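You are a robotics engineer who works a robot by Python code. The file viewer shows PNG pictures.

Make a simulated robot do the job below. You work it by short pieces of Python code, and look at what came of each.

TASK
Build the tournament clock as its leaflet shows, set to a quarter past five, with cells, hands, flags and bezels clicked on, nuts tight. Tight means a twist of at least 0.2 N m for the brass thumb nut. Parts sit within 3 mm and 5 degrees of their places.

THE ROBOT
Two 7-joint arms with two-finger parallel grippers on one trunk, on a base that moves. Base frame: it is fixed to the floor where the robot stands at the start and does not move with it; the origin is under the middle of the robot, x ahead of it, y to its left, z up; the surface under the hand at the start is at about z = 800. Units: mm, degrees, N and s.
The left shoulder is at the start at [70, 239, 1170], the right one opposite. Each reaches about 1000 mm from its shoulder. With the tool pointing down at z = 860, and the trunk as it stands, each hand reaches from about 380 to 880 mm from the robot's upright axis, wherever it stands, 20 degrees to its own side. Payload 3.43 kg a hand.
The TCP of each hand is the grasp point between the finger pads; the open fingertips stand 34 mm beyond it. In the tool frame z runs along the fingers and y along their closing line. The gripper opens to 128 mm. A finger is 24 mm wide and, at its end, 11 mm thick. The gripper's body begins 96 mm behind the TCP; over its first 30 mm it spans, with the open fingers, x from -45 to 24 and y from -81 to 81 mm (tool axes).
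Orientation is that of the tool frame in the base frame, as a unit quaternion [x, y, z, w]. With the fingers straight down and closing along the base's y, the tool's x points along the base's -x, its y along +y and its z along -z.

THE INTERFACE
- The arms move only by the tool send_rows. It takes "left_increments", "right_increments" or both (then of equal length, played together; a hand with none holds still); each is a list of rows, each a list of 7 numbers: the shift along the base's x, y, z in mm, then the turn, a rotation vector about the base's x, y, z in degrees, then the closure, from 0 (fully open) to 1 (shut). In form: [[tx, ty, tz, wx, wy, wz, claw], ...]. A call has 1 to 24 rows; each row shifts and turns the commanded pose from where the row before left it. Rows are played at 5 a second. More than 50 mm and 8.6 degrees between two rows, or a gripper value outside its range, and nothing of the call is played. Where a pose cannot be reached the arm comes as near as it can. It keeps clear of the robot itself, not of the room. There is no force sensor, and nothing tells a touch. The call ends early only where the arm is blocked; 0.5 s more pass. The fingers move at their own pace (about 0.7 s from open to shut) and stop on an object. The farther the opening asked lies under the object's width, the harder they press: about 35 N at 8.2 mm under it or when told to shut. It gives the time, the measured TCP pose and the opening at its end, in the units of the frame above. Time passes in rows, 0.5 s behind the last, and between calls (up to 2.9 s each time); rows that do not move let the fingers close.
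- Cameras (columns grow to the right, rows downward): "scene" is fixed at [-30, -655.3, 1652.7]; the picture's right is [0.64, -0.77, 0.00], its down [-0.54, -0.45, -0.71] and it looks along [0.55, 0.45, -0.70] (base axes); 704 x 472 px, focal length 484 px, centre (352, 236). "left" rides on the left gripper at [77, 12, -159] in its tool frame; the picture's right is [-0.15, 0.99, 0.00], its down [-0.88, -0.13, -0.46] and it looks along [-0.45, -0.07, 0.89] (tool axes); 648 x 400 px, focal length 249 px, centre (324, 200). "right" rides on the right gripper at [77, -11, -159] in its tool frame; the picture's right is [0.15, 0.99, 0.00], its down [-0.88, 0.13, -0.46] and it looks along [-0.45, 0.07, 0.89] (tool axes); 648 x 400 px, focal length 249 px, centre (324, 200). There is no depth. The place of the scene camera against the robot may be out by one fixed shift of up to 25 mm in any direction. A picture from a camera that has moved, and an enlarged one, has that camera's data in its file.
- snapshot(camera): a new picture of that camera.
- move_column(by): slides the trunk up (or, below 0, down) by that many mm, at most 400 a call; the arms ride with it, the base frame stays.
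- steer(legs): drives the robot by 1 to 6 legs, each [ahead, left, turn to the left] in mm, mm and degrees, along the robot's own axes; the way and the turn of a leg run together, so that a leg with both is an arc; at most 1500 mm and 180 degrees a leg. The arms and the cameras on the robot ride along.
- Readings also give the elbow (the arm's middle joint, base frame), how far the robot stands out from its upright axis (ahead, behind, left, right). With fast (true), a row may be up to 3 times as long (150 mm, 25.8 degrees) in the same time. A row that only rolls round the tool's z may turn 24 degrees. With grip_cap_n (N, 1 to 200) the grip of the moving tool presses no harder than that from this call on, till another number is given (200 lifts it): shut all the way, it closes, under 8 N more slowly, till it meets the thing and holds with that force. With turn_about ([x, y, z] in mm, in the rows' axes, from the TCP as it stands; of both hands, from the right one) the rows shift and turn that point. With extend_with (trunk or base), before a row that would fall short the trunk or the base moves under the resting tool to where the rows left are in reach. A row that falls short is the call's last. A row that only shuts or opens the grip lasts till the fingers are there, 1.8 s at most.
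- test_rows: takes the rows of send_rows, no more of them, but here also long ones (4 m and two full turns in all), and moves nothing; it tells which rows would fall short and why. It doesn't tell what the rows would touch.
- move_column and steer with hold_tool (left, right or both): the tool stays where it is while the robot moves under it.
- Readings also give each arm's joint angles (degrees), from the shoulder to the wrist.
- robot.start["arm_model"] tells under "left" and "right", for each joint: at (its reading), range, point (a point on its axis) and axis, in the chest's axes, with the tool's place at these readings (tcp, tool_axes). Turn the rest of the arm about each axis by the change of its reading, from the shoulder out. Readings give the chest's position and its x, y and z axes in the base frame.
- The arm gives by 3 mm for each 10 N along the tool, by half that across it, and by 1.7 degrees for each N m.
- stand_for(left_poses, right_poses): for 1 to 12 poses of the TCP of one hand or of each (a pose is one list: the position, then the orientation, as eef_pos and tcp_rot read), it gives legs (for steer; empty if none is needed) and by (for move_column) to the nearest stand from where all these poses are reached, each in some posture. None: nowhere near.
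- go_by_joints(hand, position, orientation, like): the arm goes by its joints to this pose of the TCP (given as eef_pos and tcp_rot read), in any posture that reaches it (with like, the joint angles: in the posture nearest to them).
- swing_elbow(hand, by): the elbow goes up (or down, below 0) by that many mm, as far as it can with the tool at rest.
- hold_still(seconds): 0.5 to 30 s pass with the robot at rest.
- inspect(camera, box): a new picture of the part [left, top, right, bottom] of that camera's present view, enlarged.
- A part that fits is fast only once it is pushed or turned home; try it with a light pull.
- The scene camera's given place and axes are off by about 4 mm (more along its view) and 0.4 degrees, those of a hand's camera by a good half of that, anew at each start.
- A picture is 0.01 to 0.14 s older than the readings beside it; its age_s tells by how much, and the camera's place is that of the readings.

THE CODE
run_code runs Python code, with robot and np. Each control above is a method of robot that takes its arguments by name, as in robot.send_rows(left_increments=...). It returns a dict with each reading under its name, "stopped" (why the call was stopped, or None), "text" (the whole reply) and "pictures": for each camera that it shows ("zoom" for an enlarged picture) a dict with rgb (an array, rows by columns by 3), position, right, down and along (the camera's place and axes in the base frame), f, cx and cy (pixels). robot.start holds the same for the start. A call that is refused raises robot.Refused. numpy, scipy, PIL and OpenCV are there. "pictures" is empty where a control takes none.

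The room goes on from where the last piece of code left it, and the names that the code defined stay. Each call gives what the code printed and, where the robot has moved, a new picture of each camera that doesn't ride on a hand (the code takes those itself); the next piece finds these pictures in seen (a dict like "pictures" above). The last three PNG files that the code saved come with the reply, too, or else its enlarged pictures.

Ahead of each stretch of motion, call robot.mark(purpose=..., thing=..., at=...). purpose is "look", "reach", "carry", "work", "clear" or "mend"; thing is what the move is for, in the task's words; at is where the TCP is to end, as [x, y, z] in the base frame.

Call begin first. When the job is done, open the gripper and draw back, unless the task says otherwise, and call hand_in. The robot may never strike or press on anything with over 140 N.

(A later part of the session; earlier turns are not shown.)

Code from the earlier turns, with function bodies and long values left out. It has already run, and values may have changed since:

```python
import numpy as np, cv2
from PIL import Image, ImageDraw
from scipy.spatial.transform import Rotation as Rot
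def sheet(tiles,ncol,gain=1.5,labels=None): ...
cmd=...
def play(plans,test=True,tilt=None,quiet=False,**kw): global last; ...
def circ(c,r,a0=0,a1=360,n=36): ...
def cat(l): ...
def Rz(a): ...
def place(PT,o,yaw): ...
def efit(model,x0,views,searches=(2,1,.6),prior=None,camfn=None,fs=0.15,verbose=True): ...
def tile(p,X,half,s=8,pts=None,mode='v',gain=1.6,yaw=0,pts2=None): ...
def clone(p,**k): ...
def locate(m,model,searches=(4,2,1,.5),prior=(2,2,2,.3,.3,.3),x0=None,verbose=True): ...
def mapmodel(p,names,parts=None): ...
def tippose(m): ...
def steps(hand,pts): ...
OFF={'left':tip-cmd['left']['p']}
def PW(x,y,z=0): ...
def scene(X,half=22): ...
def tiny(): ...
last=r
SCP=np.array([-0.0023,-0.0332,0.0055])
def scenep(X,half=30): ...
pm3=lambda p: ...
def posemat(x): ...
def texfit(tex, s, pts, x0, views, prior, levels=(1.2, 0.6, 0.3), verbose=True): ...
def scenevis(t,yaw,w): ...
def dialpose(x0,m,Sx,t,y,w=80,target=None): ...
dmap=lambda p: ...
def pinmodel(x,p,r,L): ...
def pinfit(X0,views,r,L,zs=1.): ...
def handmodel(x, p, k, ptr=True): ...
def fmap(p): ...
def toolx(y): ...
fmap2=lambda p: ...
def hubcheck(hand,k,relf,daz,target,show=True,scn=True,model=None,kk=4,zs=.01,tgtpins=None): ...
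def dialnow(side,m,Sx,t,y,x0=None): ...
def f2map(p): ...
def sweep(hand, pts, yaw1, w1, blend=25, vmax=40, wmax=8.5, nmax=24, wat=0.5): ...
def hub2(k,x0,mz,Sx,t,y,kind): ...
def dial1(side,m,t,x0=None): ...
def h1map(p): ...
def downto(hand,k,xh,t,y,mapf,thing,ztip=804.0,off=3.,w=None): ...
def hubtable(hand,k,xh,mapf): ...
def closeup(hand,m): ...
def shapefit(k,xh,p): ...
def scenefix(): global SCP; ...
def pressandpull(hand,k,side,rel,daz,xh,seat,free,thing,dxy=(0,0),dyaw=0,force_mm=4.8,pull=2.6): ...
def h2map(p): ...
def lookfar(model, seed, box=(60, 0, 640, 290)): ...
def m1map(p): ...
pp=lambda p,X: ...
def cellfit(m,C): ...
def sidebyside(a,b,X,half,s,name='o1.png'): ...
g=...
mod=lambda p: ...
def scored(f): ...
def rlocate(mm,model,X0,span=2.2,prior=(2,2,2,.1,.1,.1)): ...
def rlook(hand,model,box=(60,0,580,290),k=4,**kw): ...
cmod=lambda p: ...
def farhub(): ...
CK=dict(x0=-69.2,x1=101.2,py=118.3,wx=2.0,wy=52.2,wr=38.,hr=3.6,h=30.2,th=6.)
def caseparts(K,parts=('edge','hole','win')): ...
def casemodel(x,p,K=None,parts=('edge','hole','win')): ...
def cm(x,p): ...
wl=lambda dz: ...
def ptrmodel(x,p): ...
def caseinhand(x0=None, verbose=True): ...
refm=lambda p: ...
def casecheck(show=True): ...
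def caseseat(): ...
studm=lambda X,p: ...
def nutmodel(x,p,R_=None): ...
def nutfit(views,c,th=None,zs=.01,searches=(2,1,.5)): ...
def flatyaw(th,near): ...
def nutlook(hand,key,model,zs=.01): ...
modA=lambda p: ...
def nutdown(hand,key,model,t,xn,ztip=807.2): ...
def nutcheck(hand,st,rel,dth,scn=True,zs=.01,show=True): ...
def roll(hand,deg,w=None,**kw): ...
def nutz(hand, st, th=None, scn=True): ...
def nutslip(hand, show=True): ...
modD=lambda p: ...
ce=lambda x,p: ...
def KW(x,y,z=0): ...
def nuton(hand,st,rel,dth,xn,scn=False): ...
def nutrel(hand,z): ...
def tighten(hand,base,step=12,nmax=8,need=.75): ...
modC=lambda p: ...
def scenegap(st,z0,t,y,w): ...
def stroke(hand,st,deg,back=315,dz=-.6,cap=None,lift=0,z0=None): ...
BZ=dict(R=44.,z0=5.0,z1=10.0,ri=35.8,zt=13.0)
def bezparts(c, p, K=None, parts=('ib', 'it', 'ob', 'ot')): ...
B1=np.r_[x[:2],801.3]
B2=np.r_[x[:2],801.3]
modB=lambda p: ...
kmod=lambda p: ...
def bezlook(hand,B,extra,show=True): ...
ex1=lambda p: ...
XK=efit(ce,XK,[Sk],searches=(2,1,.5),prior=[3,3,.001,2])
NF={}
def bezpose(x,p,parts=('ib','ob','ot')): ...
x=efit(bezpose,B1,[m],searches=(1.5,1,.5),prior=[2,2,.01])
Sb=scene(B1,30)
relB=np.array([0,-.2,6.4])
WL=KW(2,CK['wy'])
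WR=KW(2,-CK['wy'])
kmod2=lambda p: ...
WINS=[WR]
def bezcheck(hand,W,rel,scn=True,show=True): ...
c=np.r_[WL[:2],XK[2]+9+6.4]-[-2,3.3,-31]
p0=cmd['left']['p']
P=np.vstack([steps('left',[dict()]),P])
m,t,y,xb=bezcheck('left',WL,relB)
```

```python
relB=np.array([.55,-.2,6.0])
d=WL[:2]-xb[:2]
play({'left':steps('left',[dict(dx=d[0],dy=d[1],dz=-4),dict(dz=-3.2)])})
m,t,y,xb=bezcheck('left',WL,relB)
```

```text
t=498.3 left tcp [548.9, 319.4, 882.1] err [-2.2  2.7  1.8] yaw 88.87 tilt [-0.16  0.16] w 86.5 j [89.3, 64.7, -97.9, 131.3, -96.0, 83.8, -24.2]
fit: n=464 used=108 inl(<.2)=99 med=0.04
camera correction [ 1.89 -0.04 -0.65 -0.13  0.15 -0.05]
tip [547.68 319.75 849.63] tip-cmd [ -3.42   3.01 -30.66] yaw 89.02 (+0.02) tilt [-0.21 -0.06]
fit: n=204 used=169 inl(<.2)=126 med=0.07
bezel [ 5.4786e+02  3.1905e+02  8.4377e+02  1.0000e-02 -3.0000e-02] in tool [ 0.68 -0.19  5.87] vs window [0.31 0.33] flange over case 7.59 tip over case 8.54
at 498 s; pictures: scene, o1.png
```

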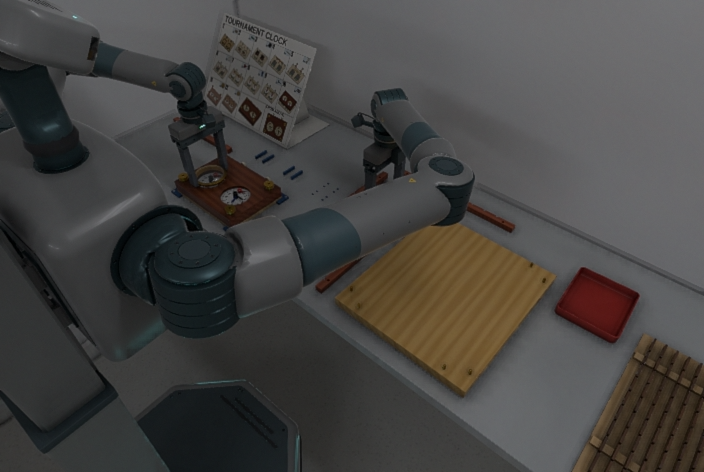

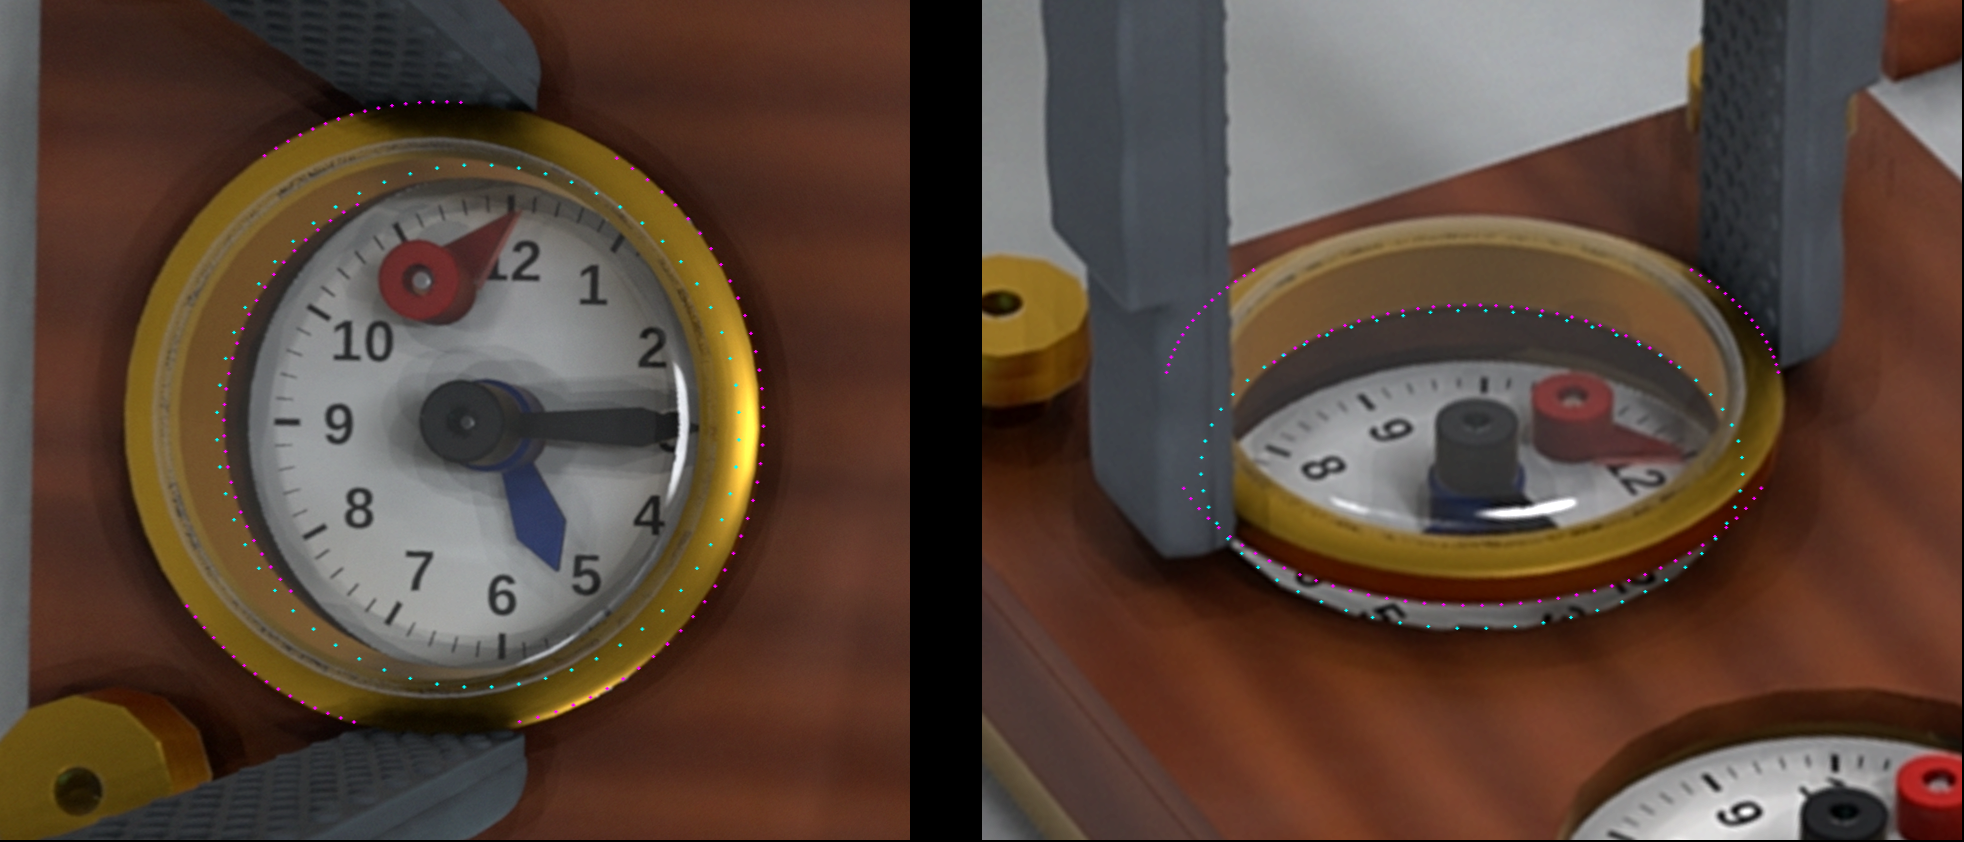

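```python
relB=np.array([.65,-.2,5.9]); d=WL[:2]-xb[:2]
robot.mark(purpose='work',thing='bezel',at=(cmd['left']['p']+[d[0],d[1],-7.6]).tolist())
play({'left':steps('left',[dict(dx=d[0],dy=d[1],dz=-1.5),dict(dz=-1.8),dict(dz=-1.6)])})
m,t,y,xb=bezcheck('left',WL,relB)
```

```text
t=499.3 left tcp [550.6, 318.3, 876.5] err [-0.2  1.9  1.1] yaw 88.87 tilt [-0.16  0.16] w 86.5 j [88.6, 64.6, -98.1, 131.1, -96.7, 83.3, -24.3]
fit: n=464 used=103 inl(<.2)=90 med=0.05
camera correction [ 0.45 -0.2  -0.54 -0.03 -0.07 -0.15]
tip [548.22 319.82 844.43] tip-cmd [ -2.57   3.4  -30.96] yaw 89.06 (+0.06) tilt [-0.22  0.04]
fit: n=204 used=172 inl(<.2)=120 med=0.10
bezel [ 5.4842e+02  3.1935e+02  8.3840e+02 -2.5000e-01  3.0000e-02] in tool [ 0.44 -0.22  6.03] vs window [0.87 0.63] flange over case 2.23 tip over case 3.34
at 499 s; pictures: scene, o1.png
```

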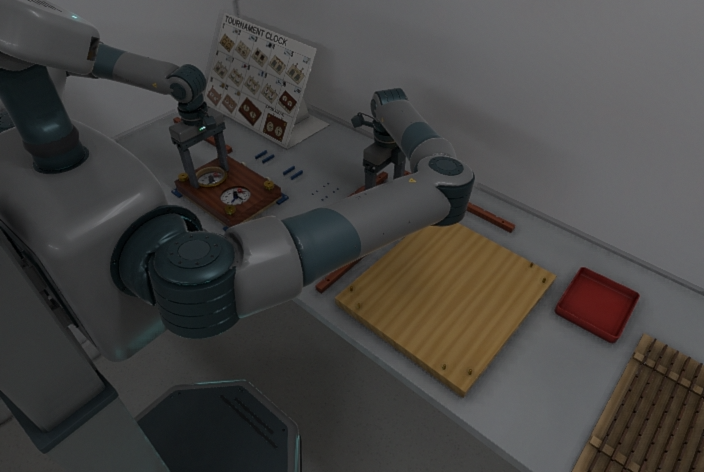

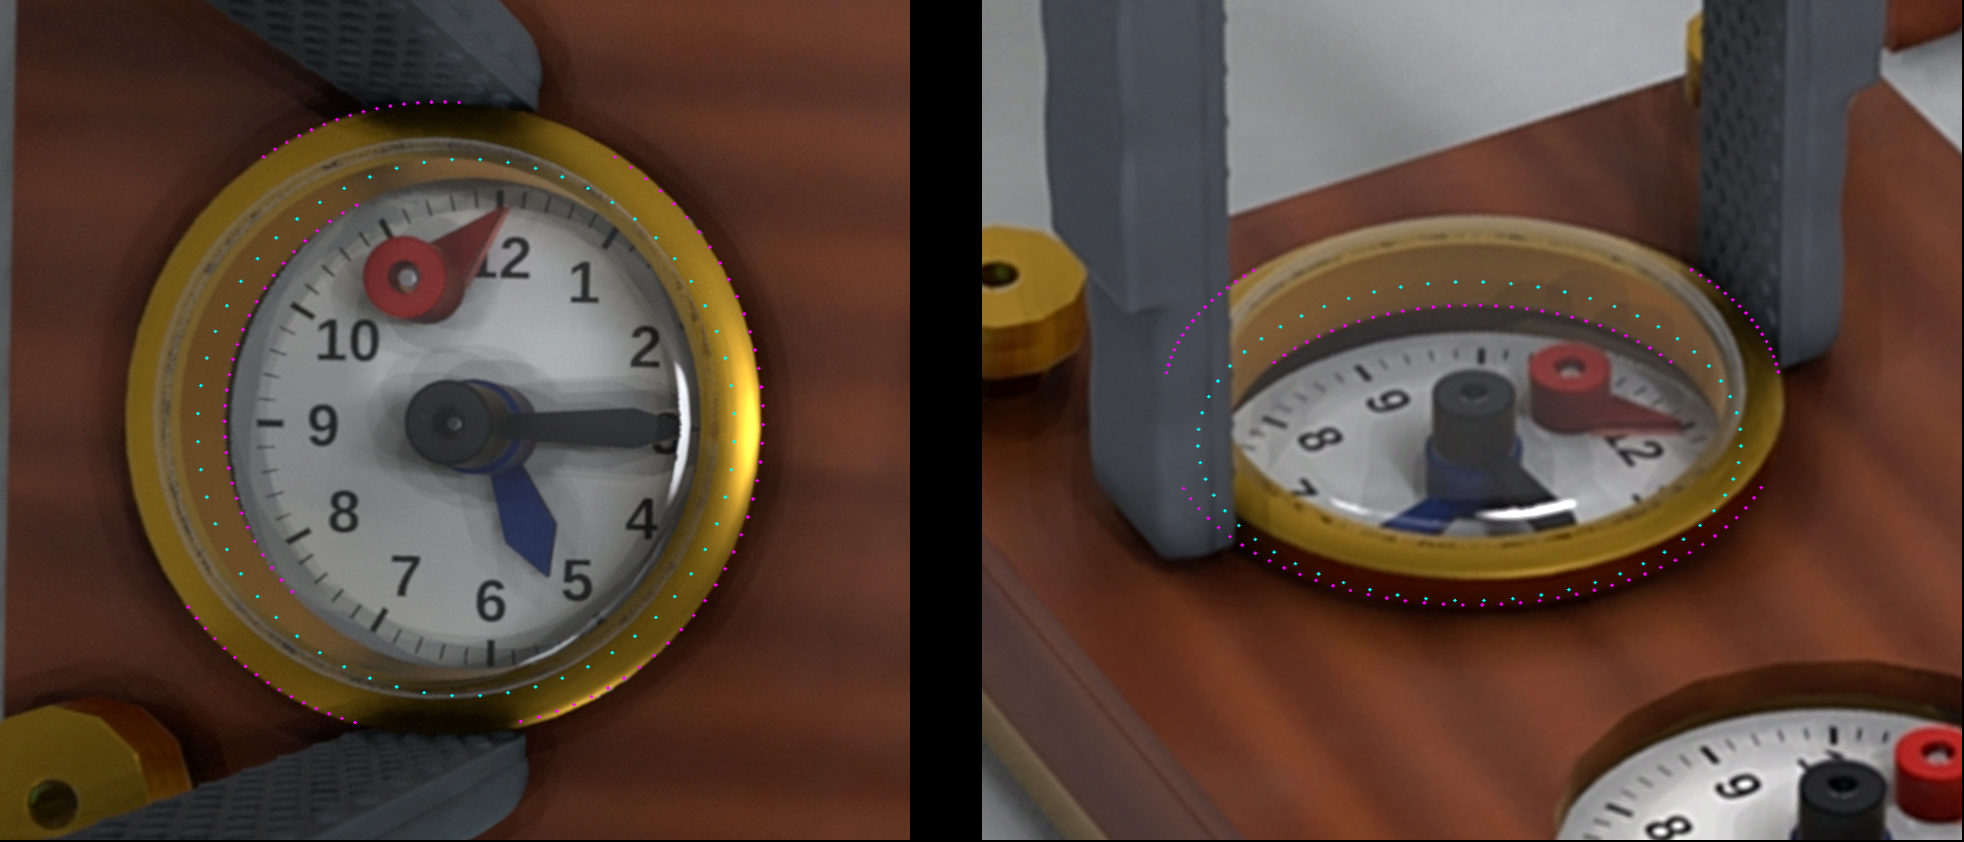

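```python
play({'left':steps('left',[dict(dx=-.7,dy=-.5,dz=-1.2),dict(dz=-2.2),dict(dz=-2.2),dict(dz=-2.2)])},grip_cap_n=30)
m,t,y,xb=bezcheck('left',WL,relB); z0=t[2]; print('press mm',OFF['left'][2]+31)
S_a=scene(KW(10,0,0),52)
```

```text
t=500.4 left tcp [548.5, 318.2, 873.0] err [-1.6  2.3  5.4] yaw 88.70 tilt [0.16 0.16] w 86.4 j [88.2, 64.4, -98.1, 130.9, -97.1, 83.3, -24.2]
fit: n=464 used=104 inl(<.2)=93 med=0.05
camera correction [ 0.92  0.04 -0.06 -0.11  0.07 -0.11]
tip [547.41 319.6  842.04] tip-cmd [ -2.68   3.69 -25.55] yaw 88.99 (-0.01) tilt [-0.13  0.04]
fit: n=204 used=175 inl(<.2)=126 med=0.08
bezel [5.4766e+02 3.1926e+02 8.3573e+02 1.5000e-01 1.6000e-01] in tool [ 0.33 -0.26  6.31] vs window [0.1  0.54] flange over case -0.44 tip over case 0.95
press mm 5.448257159397485
at 500 s; pictures: scene, o1.png
```

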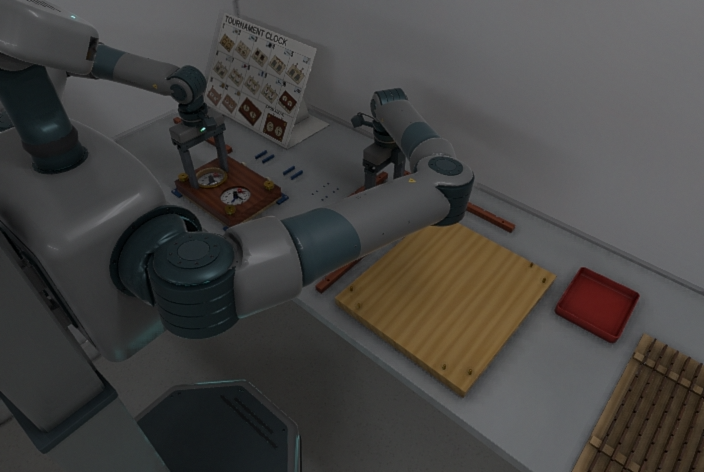

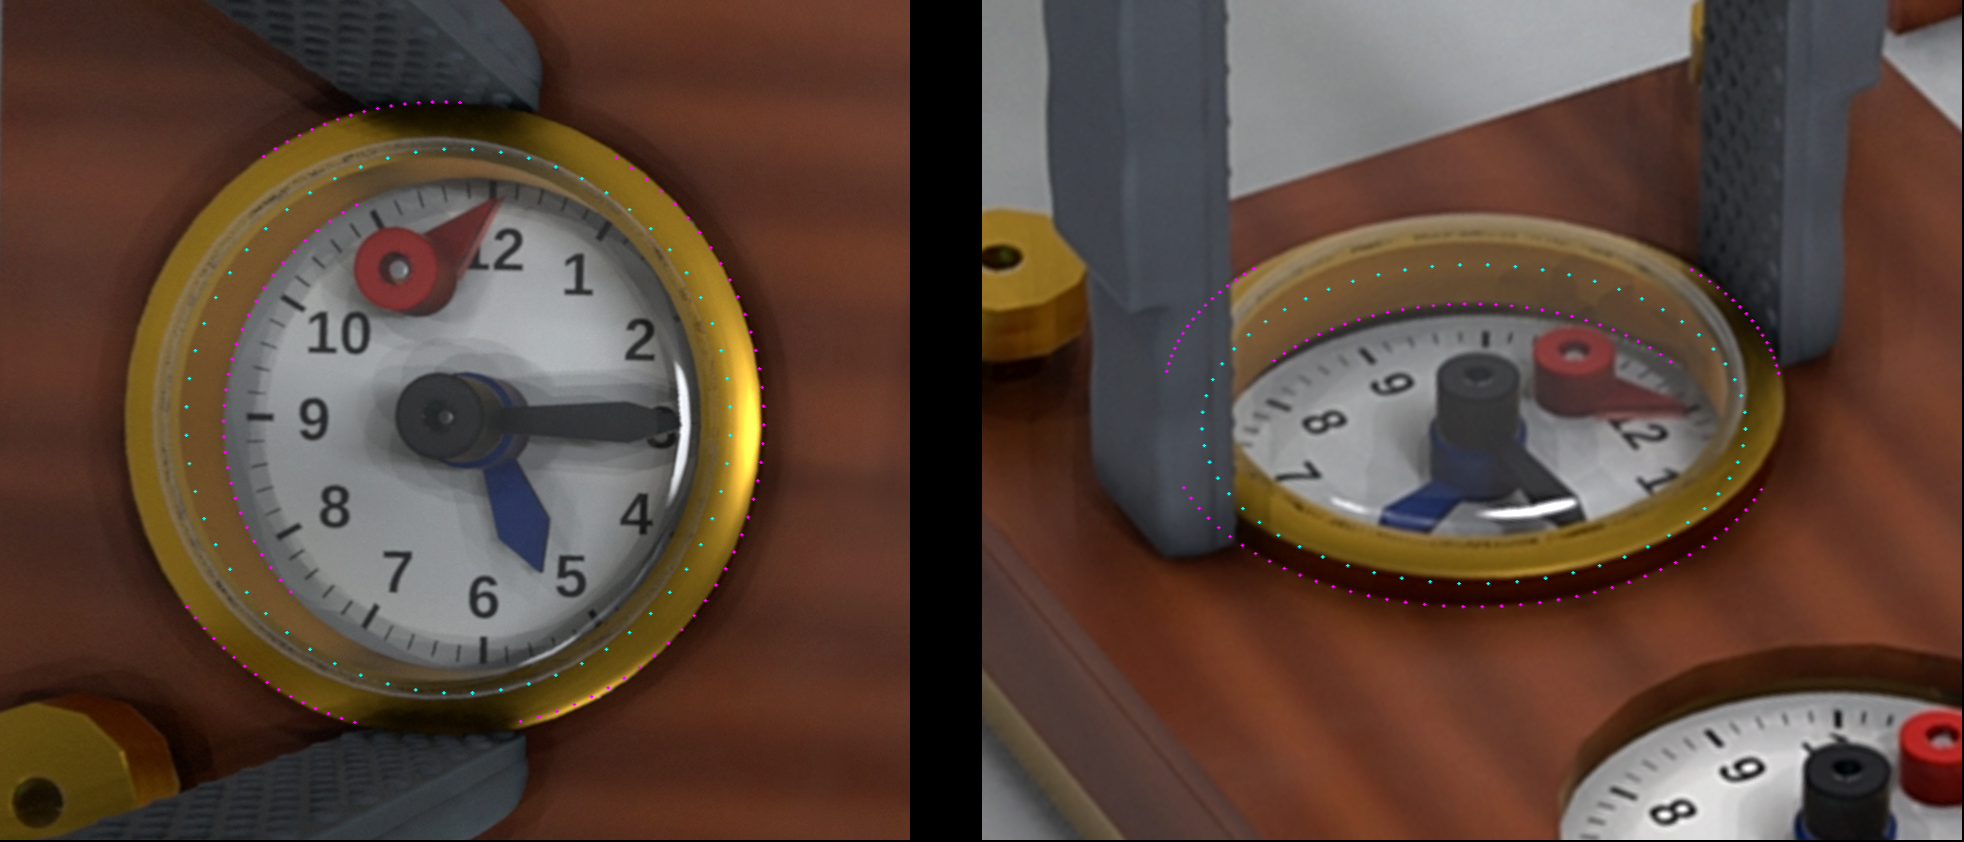

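```python
play({'left':steps('left',[dict(dz=4.5),dict(dz=2.5),dict(dz=1.8),dict()])},grip_cap_n=24)
S_b=scene(KW(10,0,0),52)
Image.fromarray(np.clip(np.dstack([g(S_a),g(S_b),g(S_b)])*2.6,0,255).astype(np.uint8)).resize((1680,1200)).save('o2.png')
m,t,y,xb=bezcheck('left',WL,relB,scn=False,show=False)
```

```text
t=501.5 left tcp [549.8, 318.8, 875.2] err [-0.3  2.9 -1.2] yaw 88.54 tilt [0.17 0.48] w 86.5 j [88.4, 64.3, -97.9, 131.0, -96.6, 83.7, -24.2]
fit: n=464 used=104 inl(<.2)=90 med=0.04
camera correction [ 3.16 -0.11  1.27 -0.41  0.3   0.09]
tip [547.41 319.45 841.82] tip-cmd [ -2.68   3.53 -34.58] yaw 88.83 (-0.17) tilt [-0.42  0.06]
fit: n=102 used=88 inl(<.2)=74 med=0.06
bezel [ 5.4756e+02  3.1932e+02  8.3599e+02 -7.5000e-01  1.1000e-01] in tool [ 0.09 -0.16  5.83] vs window [0.01 0.6 ] flange over case -0.18 tip over case 0.72
at 502 s; pictures: scene, o2.png, o0.png
```

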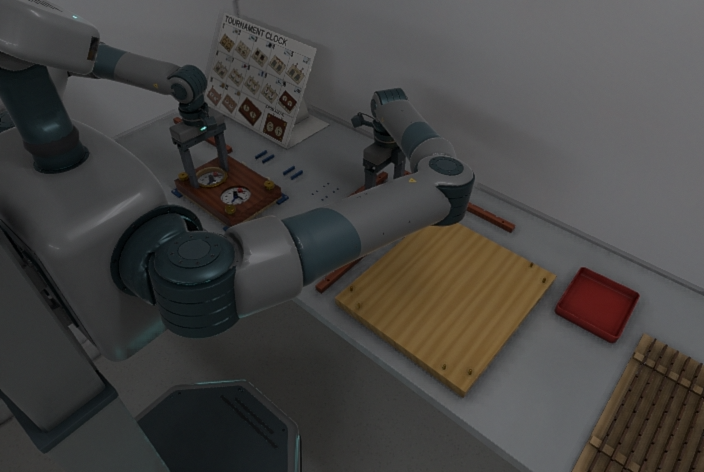

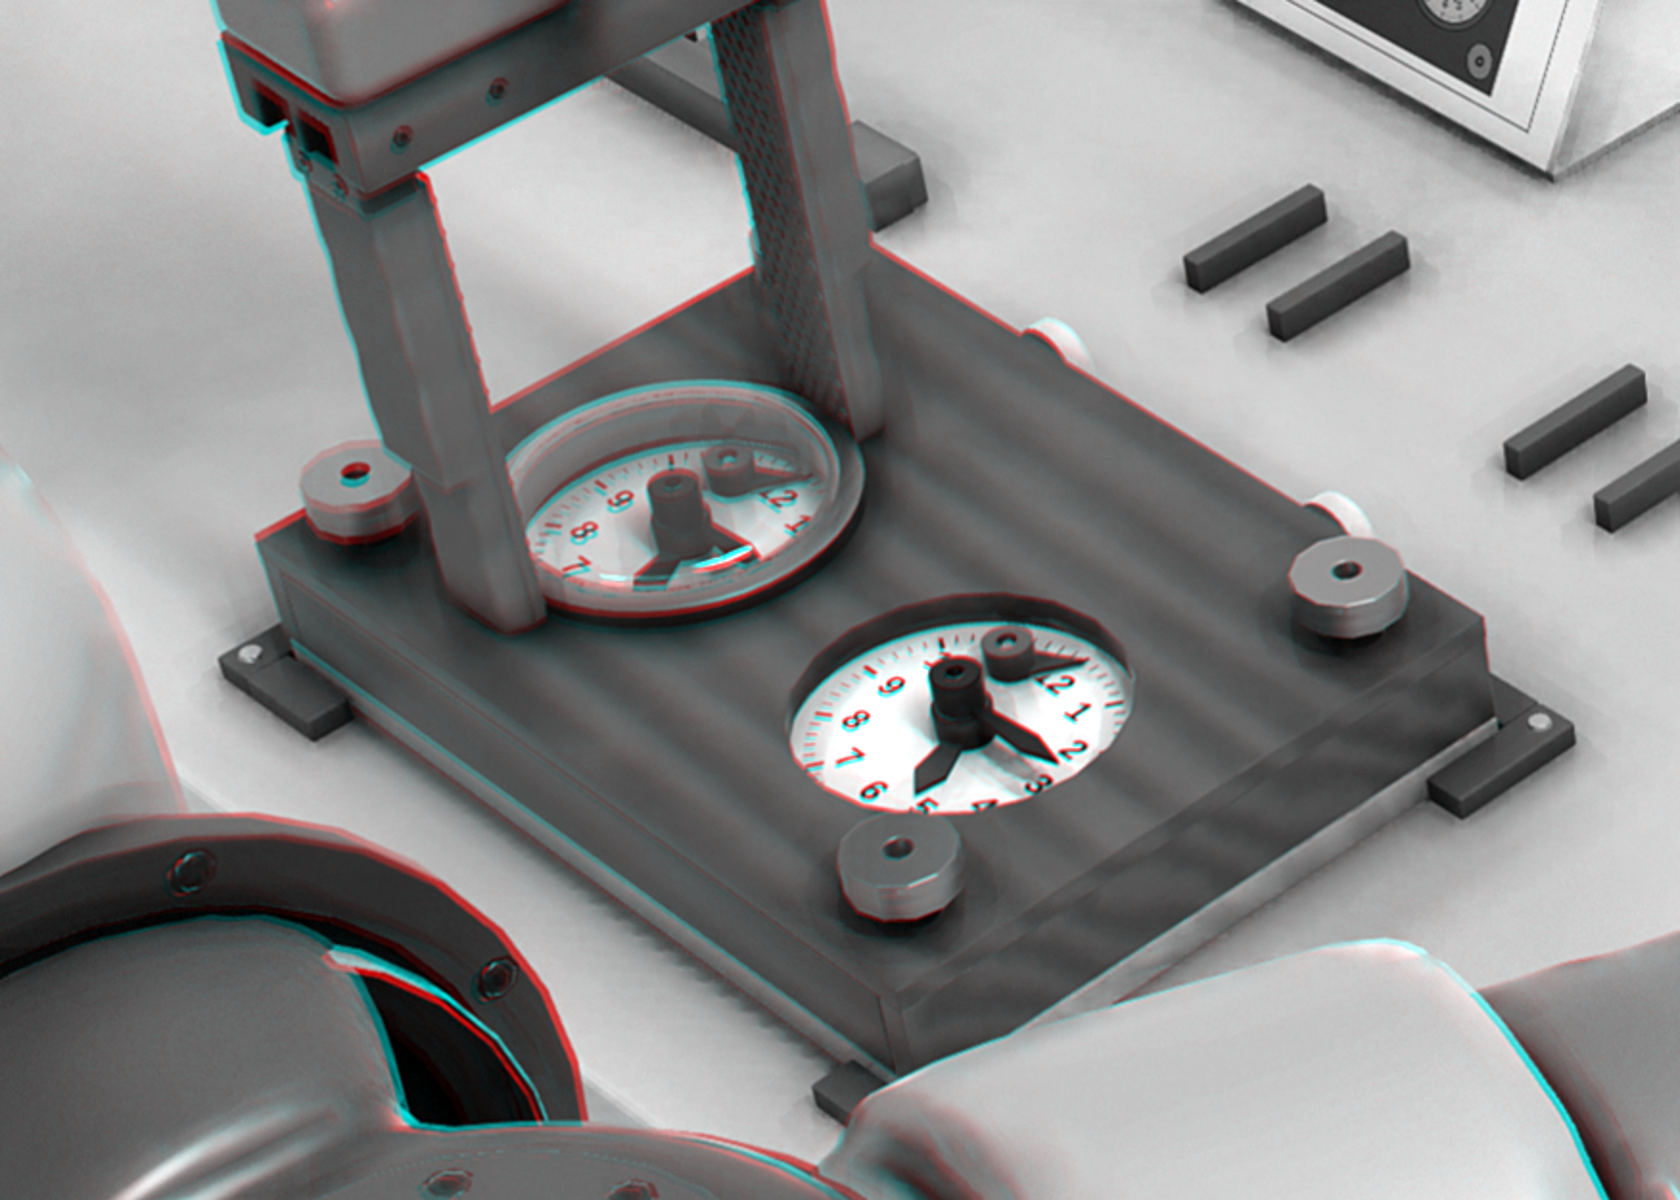

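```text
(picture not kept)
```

```python
ex2=lambda p:[mapmodel(p,['h4'])]
m,t,y,cb,rel=bezlook('right',B2,ex2,show=False)
robot.mark(purpose='clear',thing='bezel',at=[530,520,960])
play({'left':steps('left',[dict(dz=-2),dict(dz=-1.4),dict(),dict(w=98),dict(dz=12)])},quiet=True)
p0=cmd['left']['p']
PL=sweep('left',[[p0[0],p0[1],930],[530,520,960]],89,110,blend=18,vmax=40); print(len(PL))
d=np.r_[cb[:2],815]-t
PR=steps('right',[dict(dx=d[0],dy=d[1],dz=d[2]*.45,w=98),dict(dz=d[2]*.4),dict(dz=d[2]*.15)])
robot.mark(purpose='reach',thing='bezel',at=(cmd['right']['p']+d-[0,0,7]).tolist())
play({'left':PL,'right':PR})
m,t,y,cb,rel=bezlook('right',B2,ex2)
```

```text
fit: n=126 used=80 inl(<.2)=75 med=0.04
camera correction [-1.55 -0.74  3.72 -0.2   0.45  0.1 ]
tip [800.87 -78.7  824.33] tip-cmd [  1.25  -3.81 -33.67] yaw -90.72 (+0.28) tilt [ 0.03 -0.08]
fit: n=102 used=83 inl(<.2)=74 med=0.04
bezel [801.13 -78.39 801.3 ] in tool [ 0.3   0.22 23.03]
9
t=505.3 left tcp [526.4, 522.5, 958.9] err [-3.6  2.5 -1.1] yaw 89.19 tilt [-0.08  0.24] w 109.3 j [93.5, 87.9, -88.7, 118.8, -87.6, 94.1, -60.0]
t=505.3 right tcp [799.7, -78.7, 848.9] err [-0.2 -4.1  0.2] yaw -90.49 tilt [-0.24 -0.08] w 98.4 j [82.3, 18.4, -89.5, 75.1, -96.7, 86.1, -32.5]
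fit: n=126 used=82 inl(<.2)=78 med=0.04
camera correction [-0.94 -0.35  4.93 -0.2   0.45  0.1 ]
tip [799.45 -78.77 815.64] tip-cmd [ -0.43  -4.19 -33.03] yaw -90.73 (+0.27) tilt [ 0.01 -0.01]
fit: n=102 used=84 inl(<.2)=78 med=0.04
bezel [801.12 -78.39 801.3 ] in tool [ 0.4   1.66 14.34]
at 505 s; pictures: scene, o1.png
```

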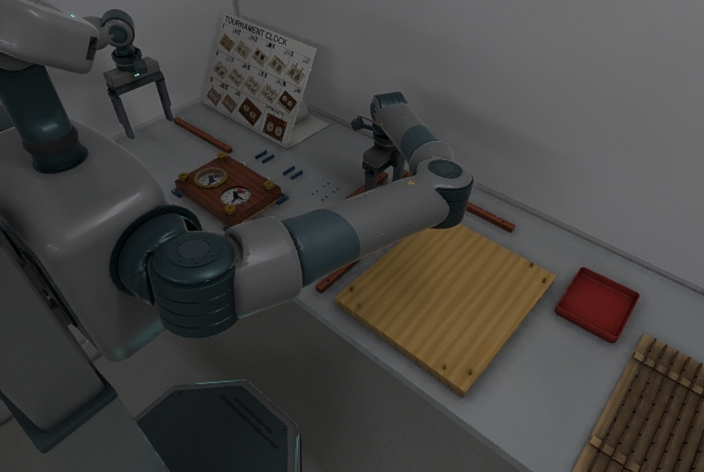

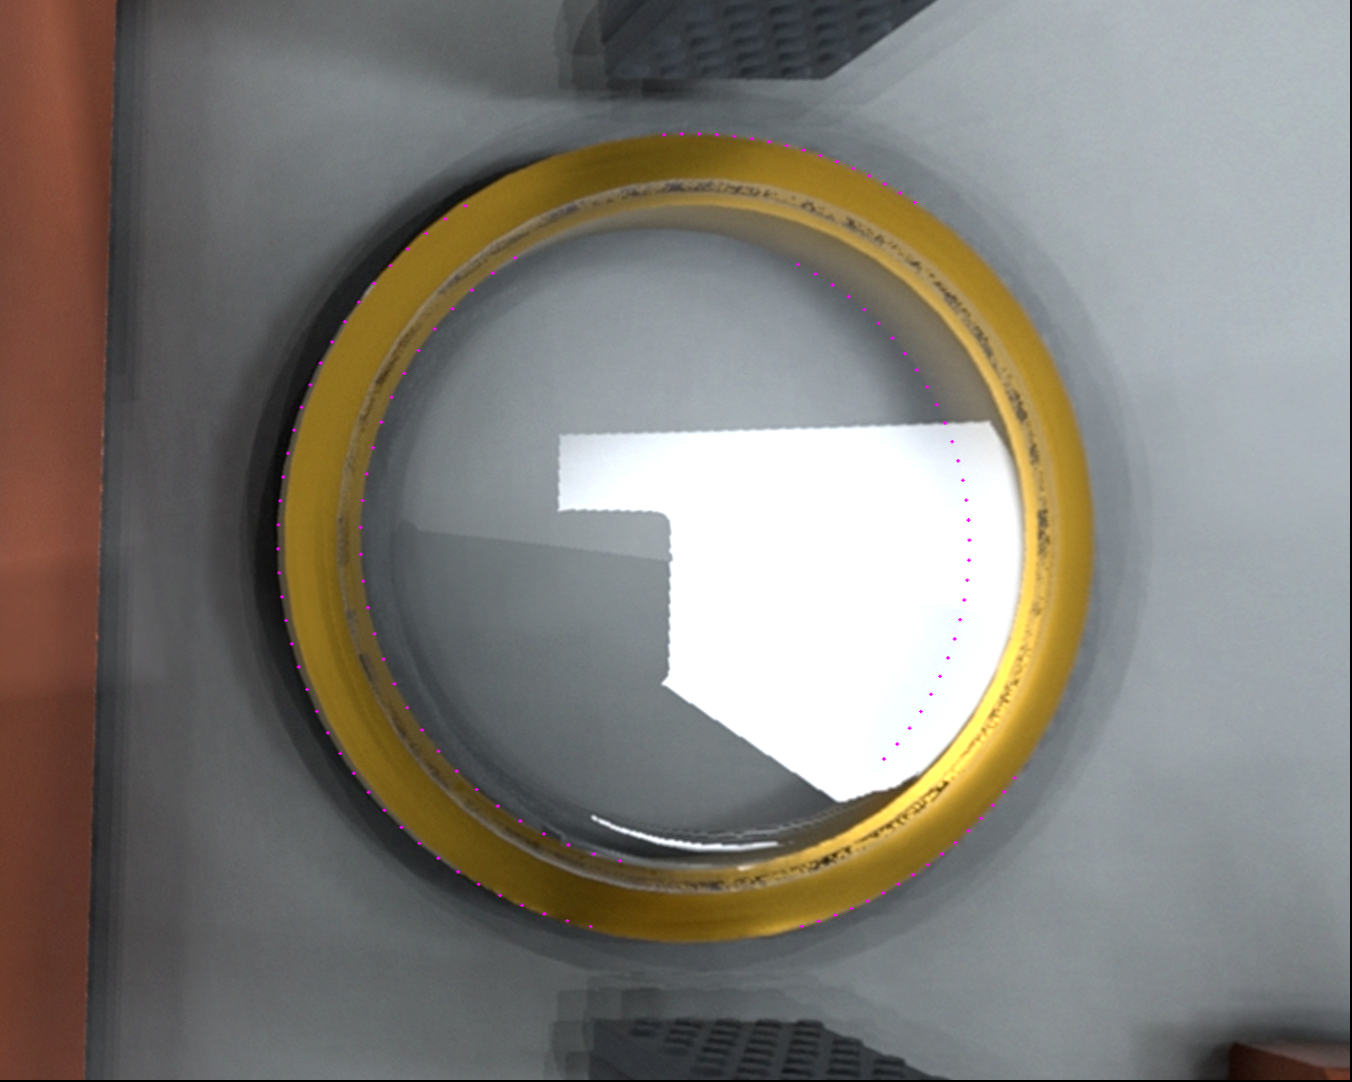

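```python
d=np.r_[cb[:2],808.3]-t
play({'right':steps('right',[dict(dx=d[0],dy=d[1],dz=d[2]*.55),dict(dz=d[2]*.45)])})
m,t,y,cb,rel=bezlook('right',B2,ex2,show=False)
Sk=scenep(PW(10,0,30),52)
XK0=XK.copy(); XK=efit(lambda x,p:cat([casemodel(x,p,parts=('edge',)),place(circ([2,-CK['wy'],0],CK['wr'],n=48),x[:3],x[3])]),XK,[Sk],searches=(2,1,.5),prior=[3,3,.001,2]); print('XK',np.round(XK,2),np.round(XK0,2))
for n in NF: NF[n][:3]=XK[:3]+Rz(XK[3]-XK0[3])@(NF[n][:3]-XK0[:3]); NF[n][3]+=XK[3]-XK0[3]
WL=KW(2,CK['wy']); WR=KW(2,-CK['wy'])
BL=efit(bezpose,WL-[0,0,BZ['z0']],[Sk],searches=(1.5,1,.5),prior=[2,2,.01]); print('left bezel vs window',np.round(BL-WL,2))
sheet([tile(Sk,KW(10,0,-5),(160,90),6,cat([casemodel(XK,Sk,parts=('edge',)),bezpose(BL,Sk)]+[nutmodel(NF[n],Sk) for n in NF])[0],gain=1.8)],1,1).save('o1.png')
```

```text
t=506.1 right tcp [801.9, -77.4, 841.9] err [ 0.3 -3.2  0.6] yaw -90.49 tilt [-0.24 -0.08] w 98.4 j [81.8, 18.1, -89.7, 74.3, -97.1, 85.6, -33.0]
fit: n=126 used=81 inl(<.2)=77 med=0.04
camera correction [-1.53  0.46  3.95 -0.2   0.45  0.1 ]
tip [801.57 -79.01 808.49] tip-cmd [ 2.000e-02 -4.810e+00 -3.284e+01] yaw -90.74 (+0.26) tilt [ 0.01 -0.06]
fit: n=102 used=83 inl(<.2)=77 med=0.04
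bezel [801.12 -78.39 801.3 ] in tool [ 0.61 -0.46  7.19]
fit: n=144 used=136 inl(<.2)=110 med=0.08
XK [544.92 266.51 841.09  -1.15] [544.54 266.59 841.09  -1.12]
fit: n=102 used=102 inl(<.2)=92 med=0.07
left bezel vs window [-0.08  0.   -4.92]
at 506 s; pictures: scene, o1.png
```

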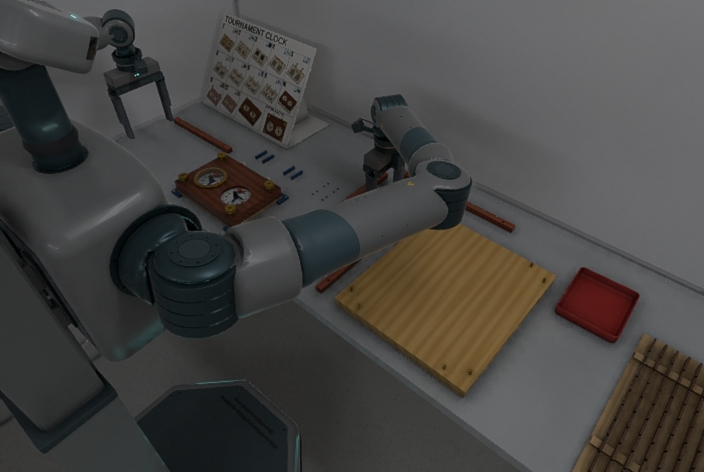

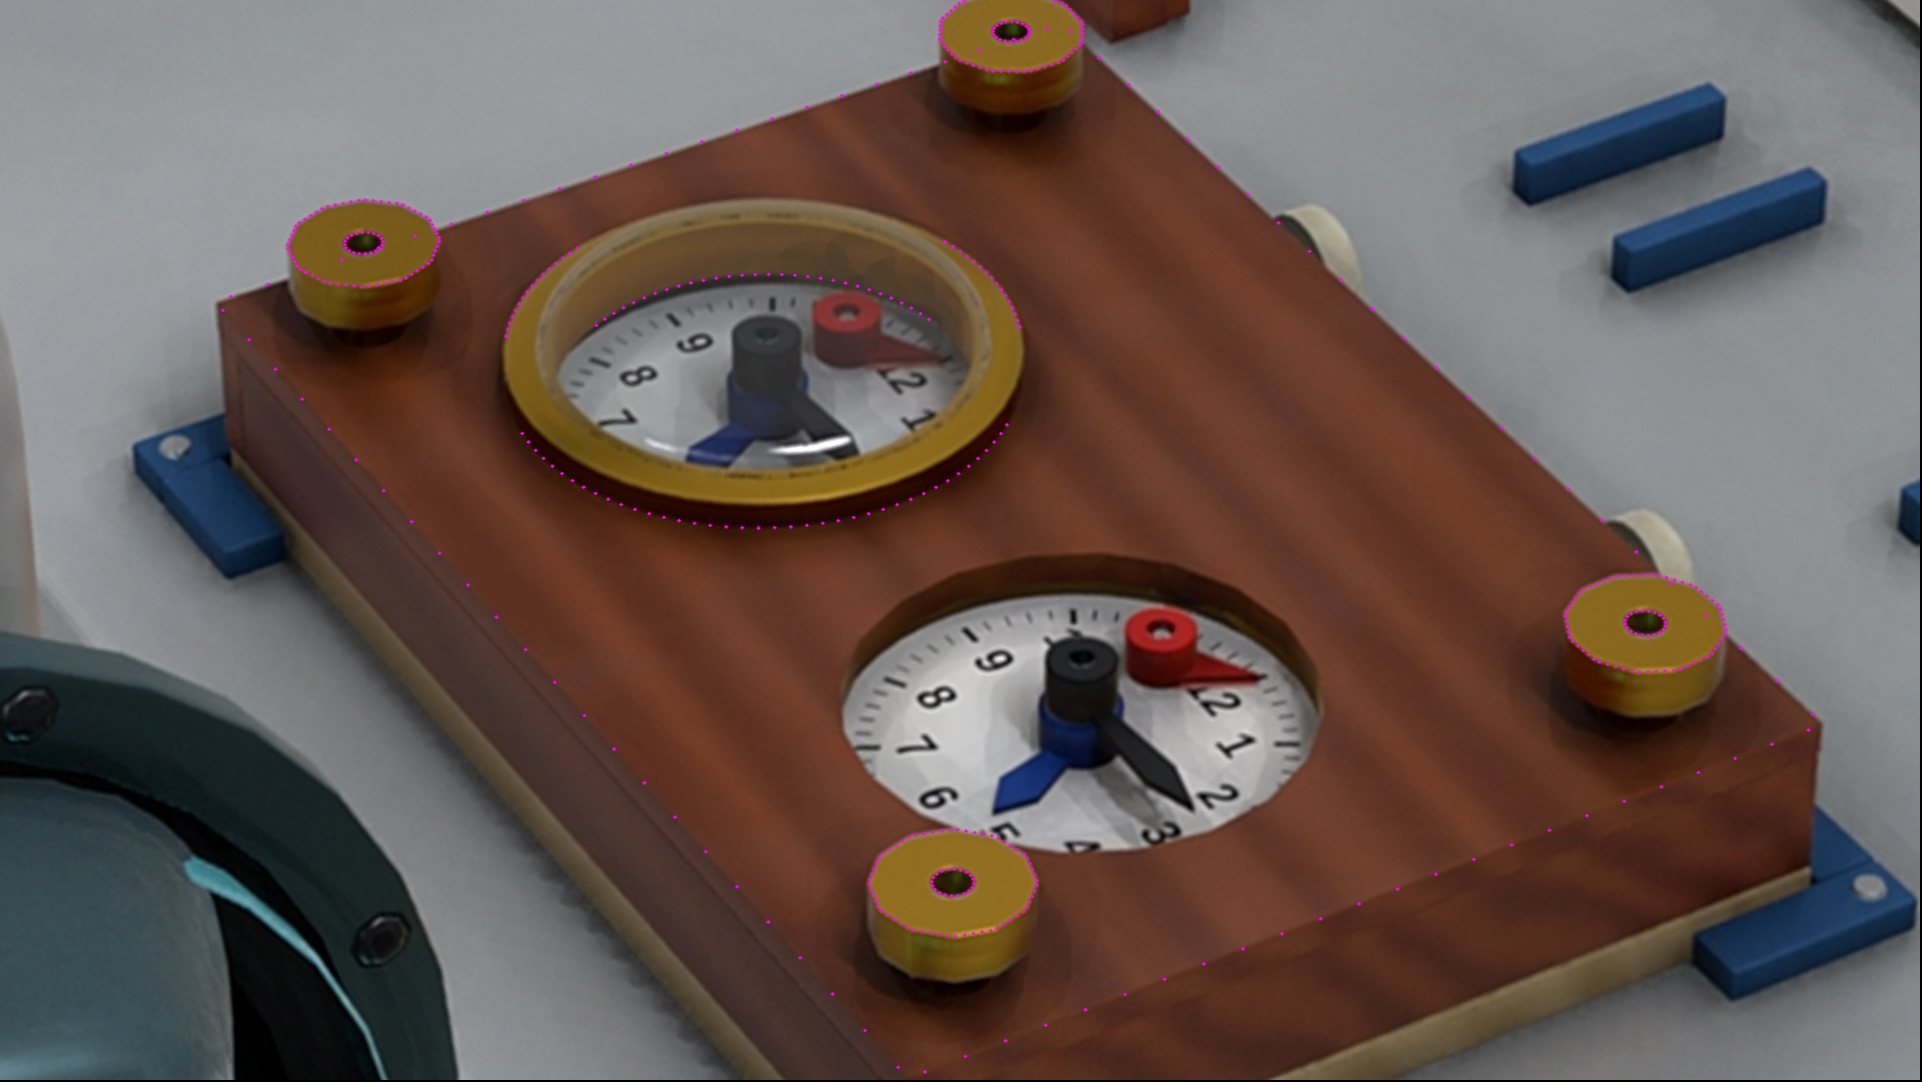

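```python
play({'right':steps('right',[dict(dz=-.6,dx=-.3,dy=.3),dict(w=0),dict()])},grip_cap_n=24)
m,t,y,cb,rel=bezlook('right',B2,ex2,show=False)
if 85<last['right_gripper_width']<88.5 and 5.7<rel[2]<7.7:
    relB=rel.copy(); WINS=[]
    kmod2=lambda p:cat([casemodel(XK,p,parts=('edge',)),bezparts(BL,p,parts=('ib','ot'))]+[nutmodel(NF[n],p) for n in NF])
    c=np.r_[WR[:2],XK[2]+9+rel[2]]-[1,-2.3,-32]
    robot.mark(purpose='carry',thing='bezel',at=c.tolist())
    p0=cmd['right']['p']
    P=sweep('right',[[p0[0],p0[1],895],[p0[0]-28,p0[1]+32,914],[c[0]+11,c[1]-12,914],[c[0],c[1],906],c],-91,0,blend=12,vmax=36); print(np.round(P,0))
    play({'right':P})
    m,t,y,xb=bezcheck('right',WR,relB,scn=False)
```

```text
t=507.5 right tcp [801.0, -77.6, 840.0] err [-0.3 -3.7 -0.7] yaw -90.65 tilt [-0.4   0.08] w 86.9 j [81.8, 17.8, -89.8, 74.1, -97.1, 85.7, -32.8]
fit: n=126 used=70 inl(<.2)=67 med=0.04
camera correction [-0.94 -0.02  4.32 -0.2   0.45  0.1 ]
tip [801.03 -77.95 806.98] tip-cmd [ -0.23  -4.05 -33.75] yaw -90.77 (+0.23) tilt [-0.19  0.11]
fit: n=102 used=70 inl(<.2)=68 med=0.04
bezel [801.13 -78.39 801.3 ] in tool [-0.42  0.12  5.68]
at 508 s; pictures: scene, 4216_zoom.png, 4217_zoom.png, 4218_zoom.png
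```

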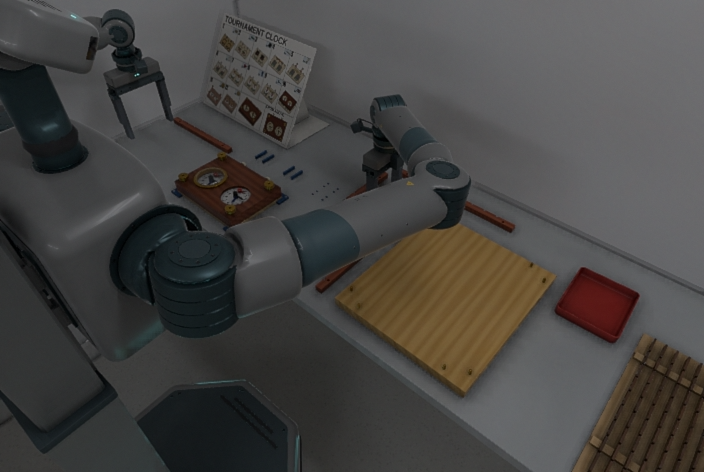

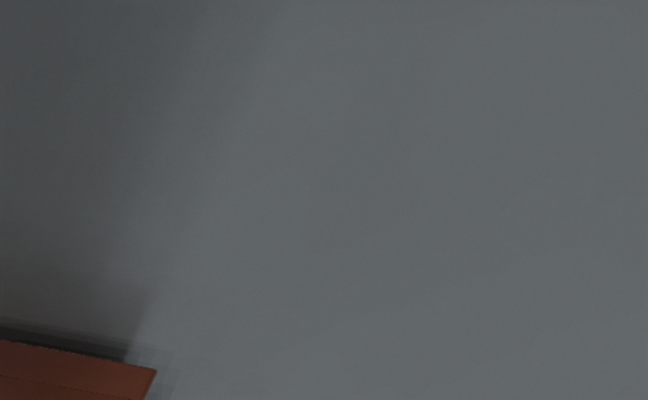

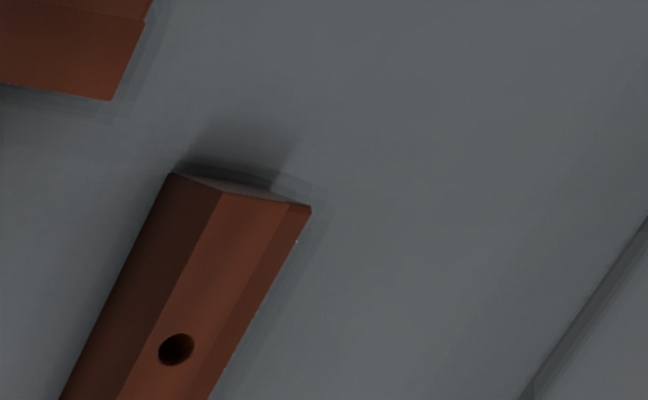

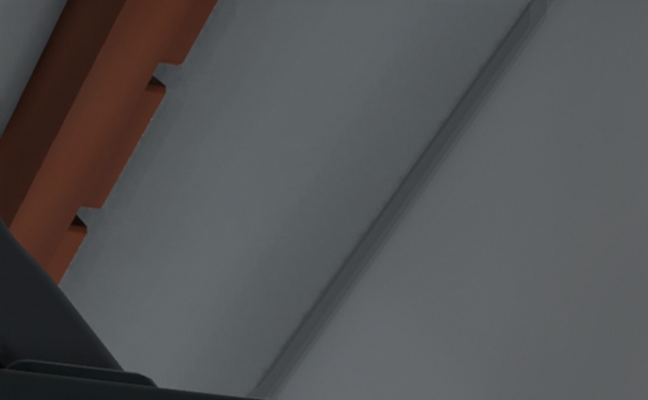

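```python
relB=rel.copy(); WINS=[]
kmod2=lambda p:cat([casemodel(XK,p,parts=('edge',)),bezparts(BL,p,parts=('ib','ot'))]+[nutmodel(NF[n],p) for n in NF])
c=np.r_[WR[:2],XK[2]+9+rel[2]]-[1,-2.3,-32]
robot.mark(purpose='carry',thing='bezel',at=c.tolist())
p0=cmd['right']['p']
P=sweep('right',[[p0[0],p0[1],895],[p0[0]-28,p0[1]+32,914],[c[0]+11,c[1]-12,914],[c[0],c[1],906],c],-91,0,blend=12,vmax=36); print(np.round(P,0))
play({'right':P})
m,t,y,xb=bezcheck('right',WR,relB,scn=False)
```

```text
[[801. -74. 856. -91.   0.]
 [800. -73. 891. -91.   0.]
 [781. -51. 908. -91.   0.]
 [759. -26. 914. -91.   0.]
 [736.  -0. 914. -91.   0.]
 [714.  26. 914. -91.   0.]
 [691.  52. 914. -91.   0.]
 [668.  78. 914. -91.   0.]
 [645. 103. 914. -91.   0.]
 [622. 129. 914. -91.   0.]
 [599. 155. 914. -91.   0.]
 [577. 181. 914. -91.   0.]
 [554. 207. 912. -91.   0.]
 [545. 217. 896. -91.   0.]
 [545. 217. 888. -91.   0.]
 [545. 217. 888. -91.   0.]]
t=511.0 right tcp [544.1, 215.2, 888.1] err [-0.8 -1.4  0.3] yaw -90.73 tilt [0.16 0.16] w 86.9 j [83.9, -11.2, -90.4, 91.3, -96.1, 90.6, 13.1]
fit: n=478 used=113 inl(<.2)=89 med=0.09
camera correction [-1.79 -0.4   4.05 -0.2   0.21  0.33]
tip [544.58 215.5  855.09] tip-cmd [ -0.29  -1.09 -32.69] yaw -90.51 (+0.49) tilt [0.25 0.  ]
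fit: n=102 used=81 inl(<.2)=64 med=0.08
bezel [5.4482e+02 2.1467e+02 8.4938e+02 1.6700e+00 8.0000e-02] in tool [-0.86  0.25  5.7 ] vs window [-1.05  0.38] flange over case 13.21 tip over case 13.99
at 511 s; pictures: scene, o1.png
```

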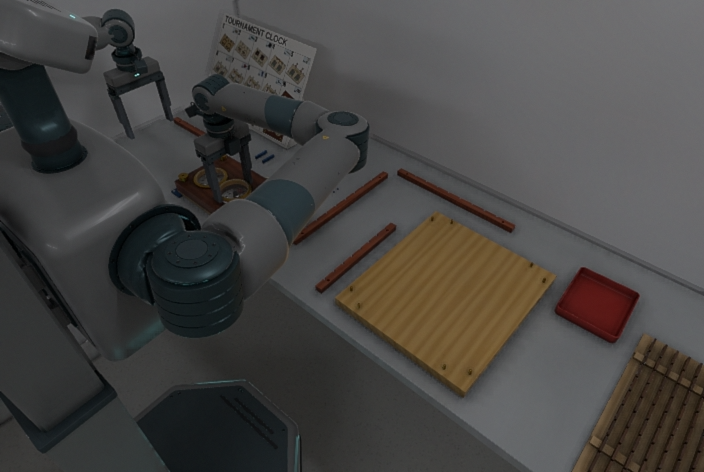

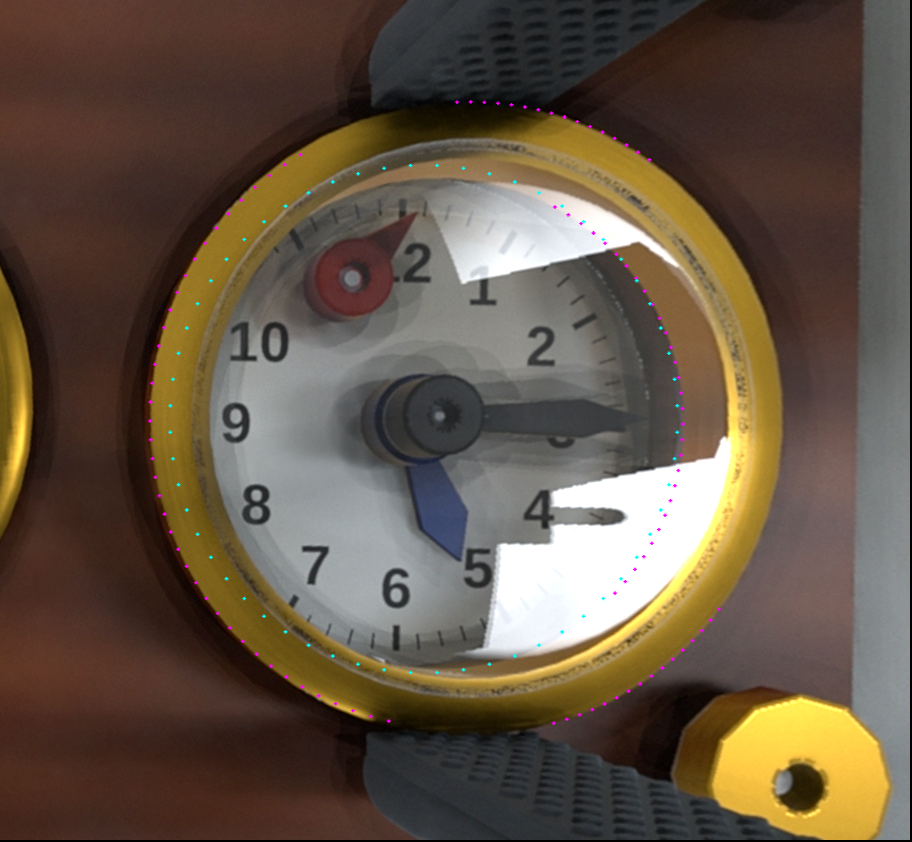

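```python
x=efit(bezpose,t+tippose(m)[1]@relB,[m],searches=(1.5,1,.5),prior=[3,3,.01]); print(np.round(x-WR,2))
d=WR[:2]-x[:2]
play({'right':steps('right',[dict(dx=d[0],dy=d[1],dz=-3.3),dict(dz=-2.4)])})
m,t,y,xb=bezcheck('right',WR,relB,scn=True)
x=efit(bezpose,t+tippose(m)[1]@relB,[m],searches=(1.5,1,.5),prior=[3,3,.01]); print('level fit',np.round(x-WR,2))
```

```text
fit: n=102 used=80 inl(<.2)=64 med=0.07
[-1.16  0.8   8.31]
t=511.9 right tcp [548.0, 213.4, 881.6] err [ 2.  -2.4 -0.5] yaw -90.57 tilt [ 0.16 -0.  ] w 86.9 j [83.5, -10.9, -90.8, 91.4, -96.5, 90.3, 12.9]
fit: n=478 used=102 inl(<.2)=77 med=0.09
camera correction [-3.69 -0.94  4.2  -0.21  0.24  0.23]
tip [545.7  213.66 849.46] tip-cmd [ -0.33  -2.13 -32.62] yaw -90.52 (+0.48) tilt [ 0.22 -0.04]
fit: n=204 used=151 inl(<.2)=108 med=0.09
bezel [5.4590e+02 2.1272e+02 8.4340e+02 1.2800e+00 2.7000e-01] in tool [-0.96  0.21  6.05] vs window [ 0.02 -1.57] flange over case 7.22 tip over case 8.36
fit: n=102 used=85 inl(<.2)=69 med=0.07
level fit [-0.   -1.03  2.68]
at 512 s; pictures: scene, o1.png
```

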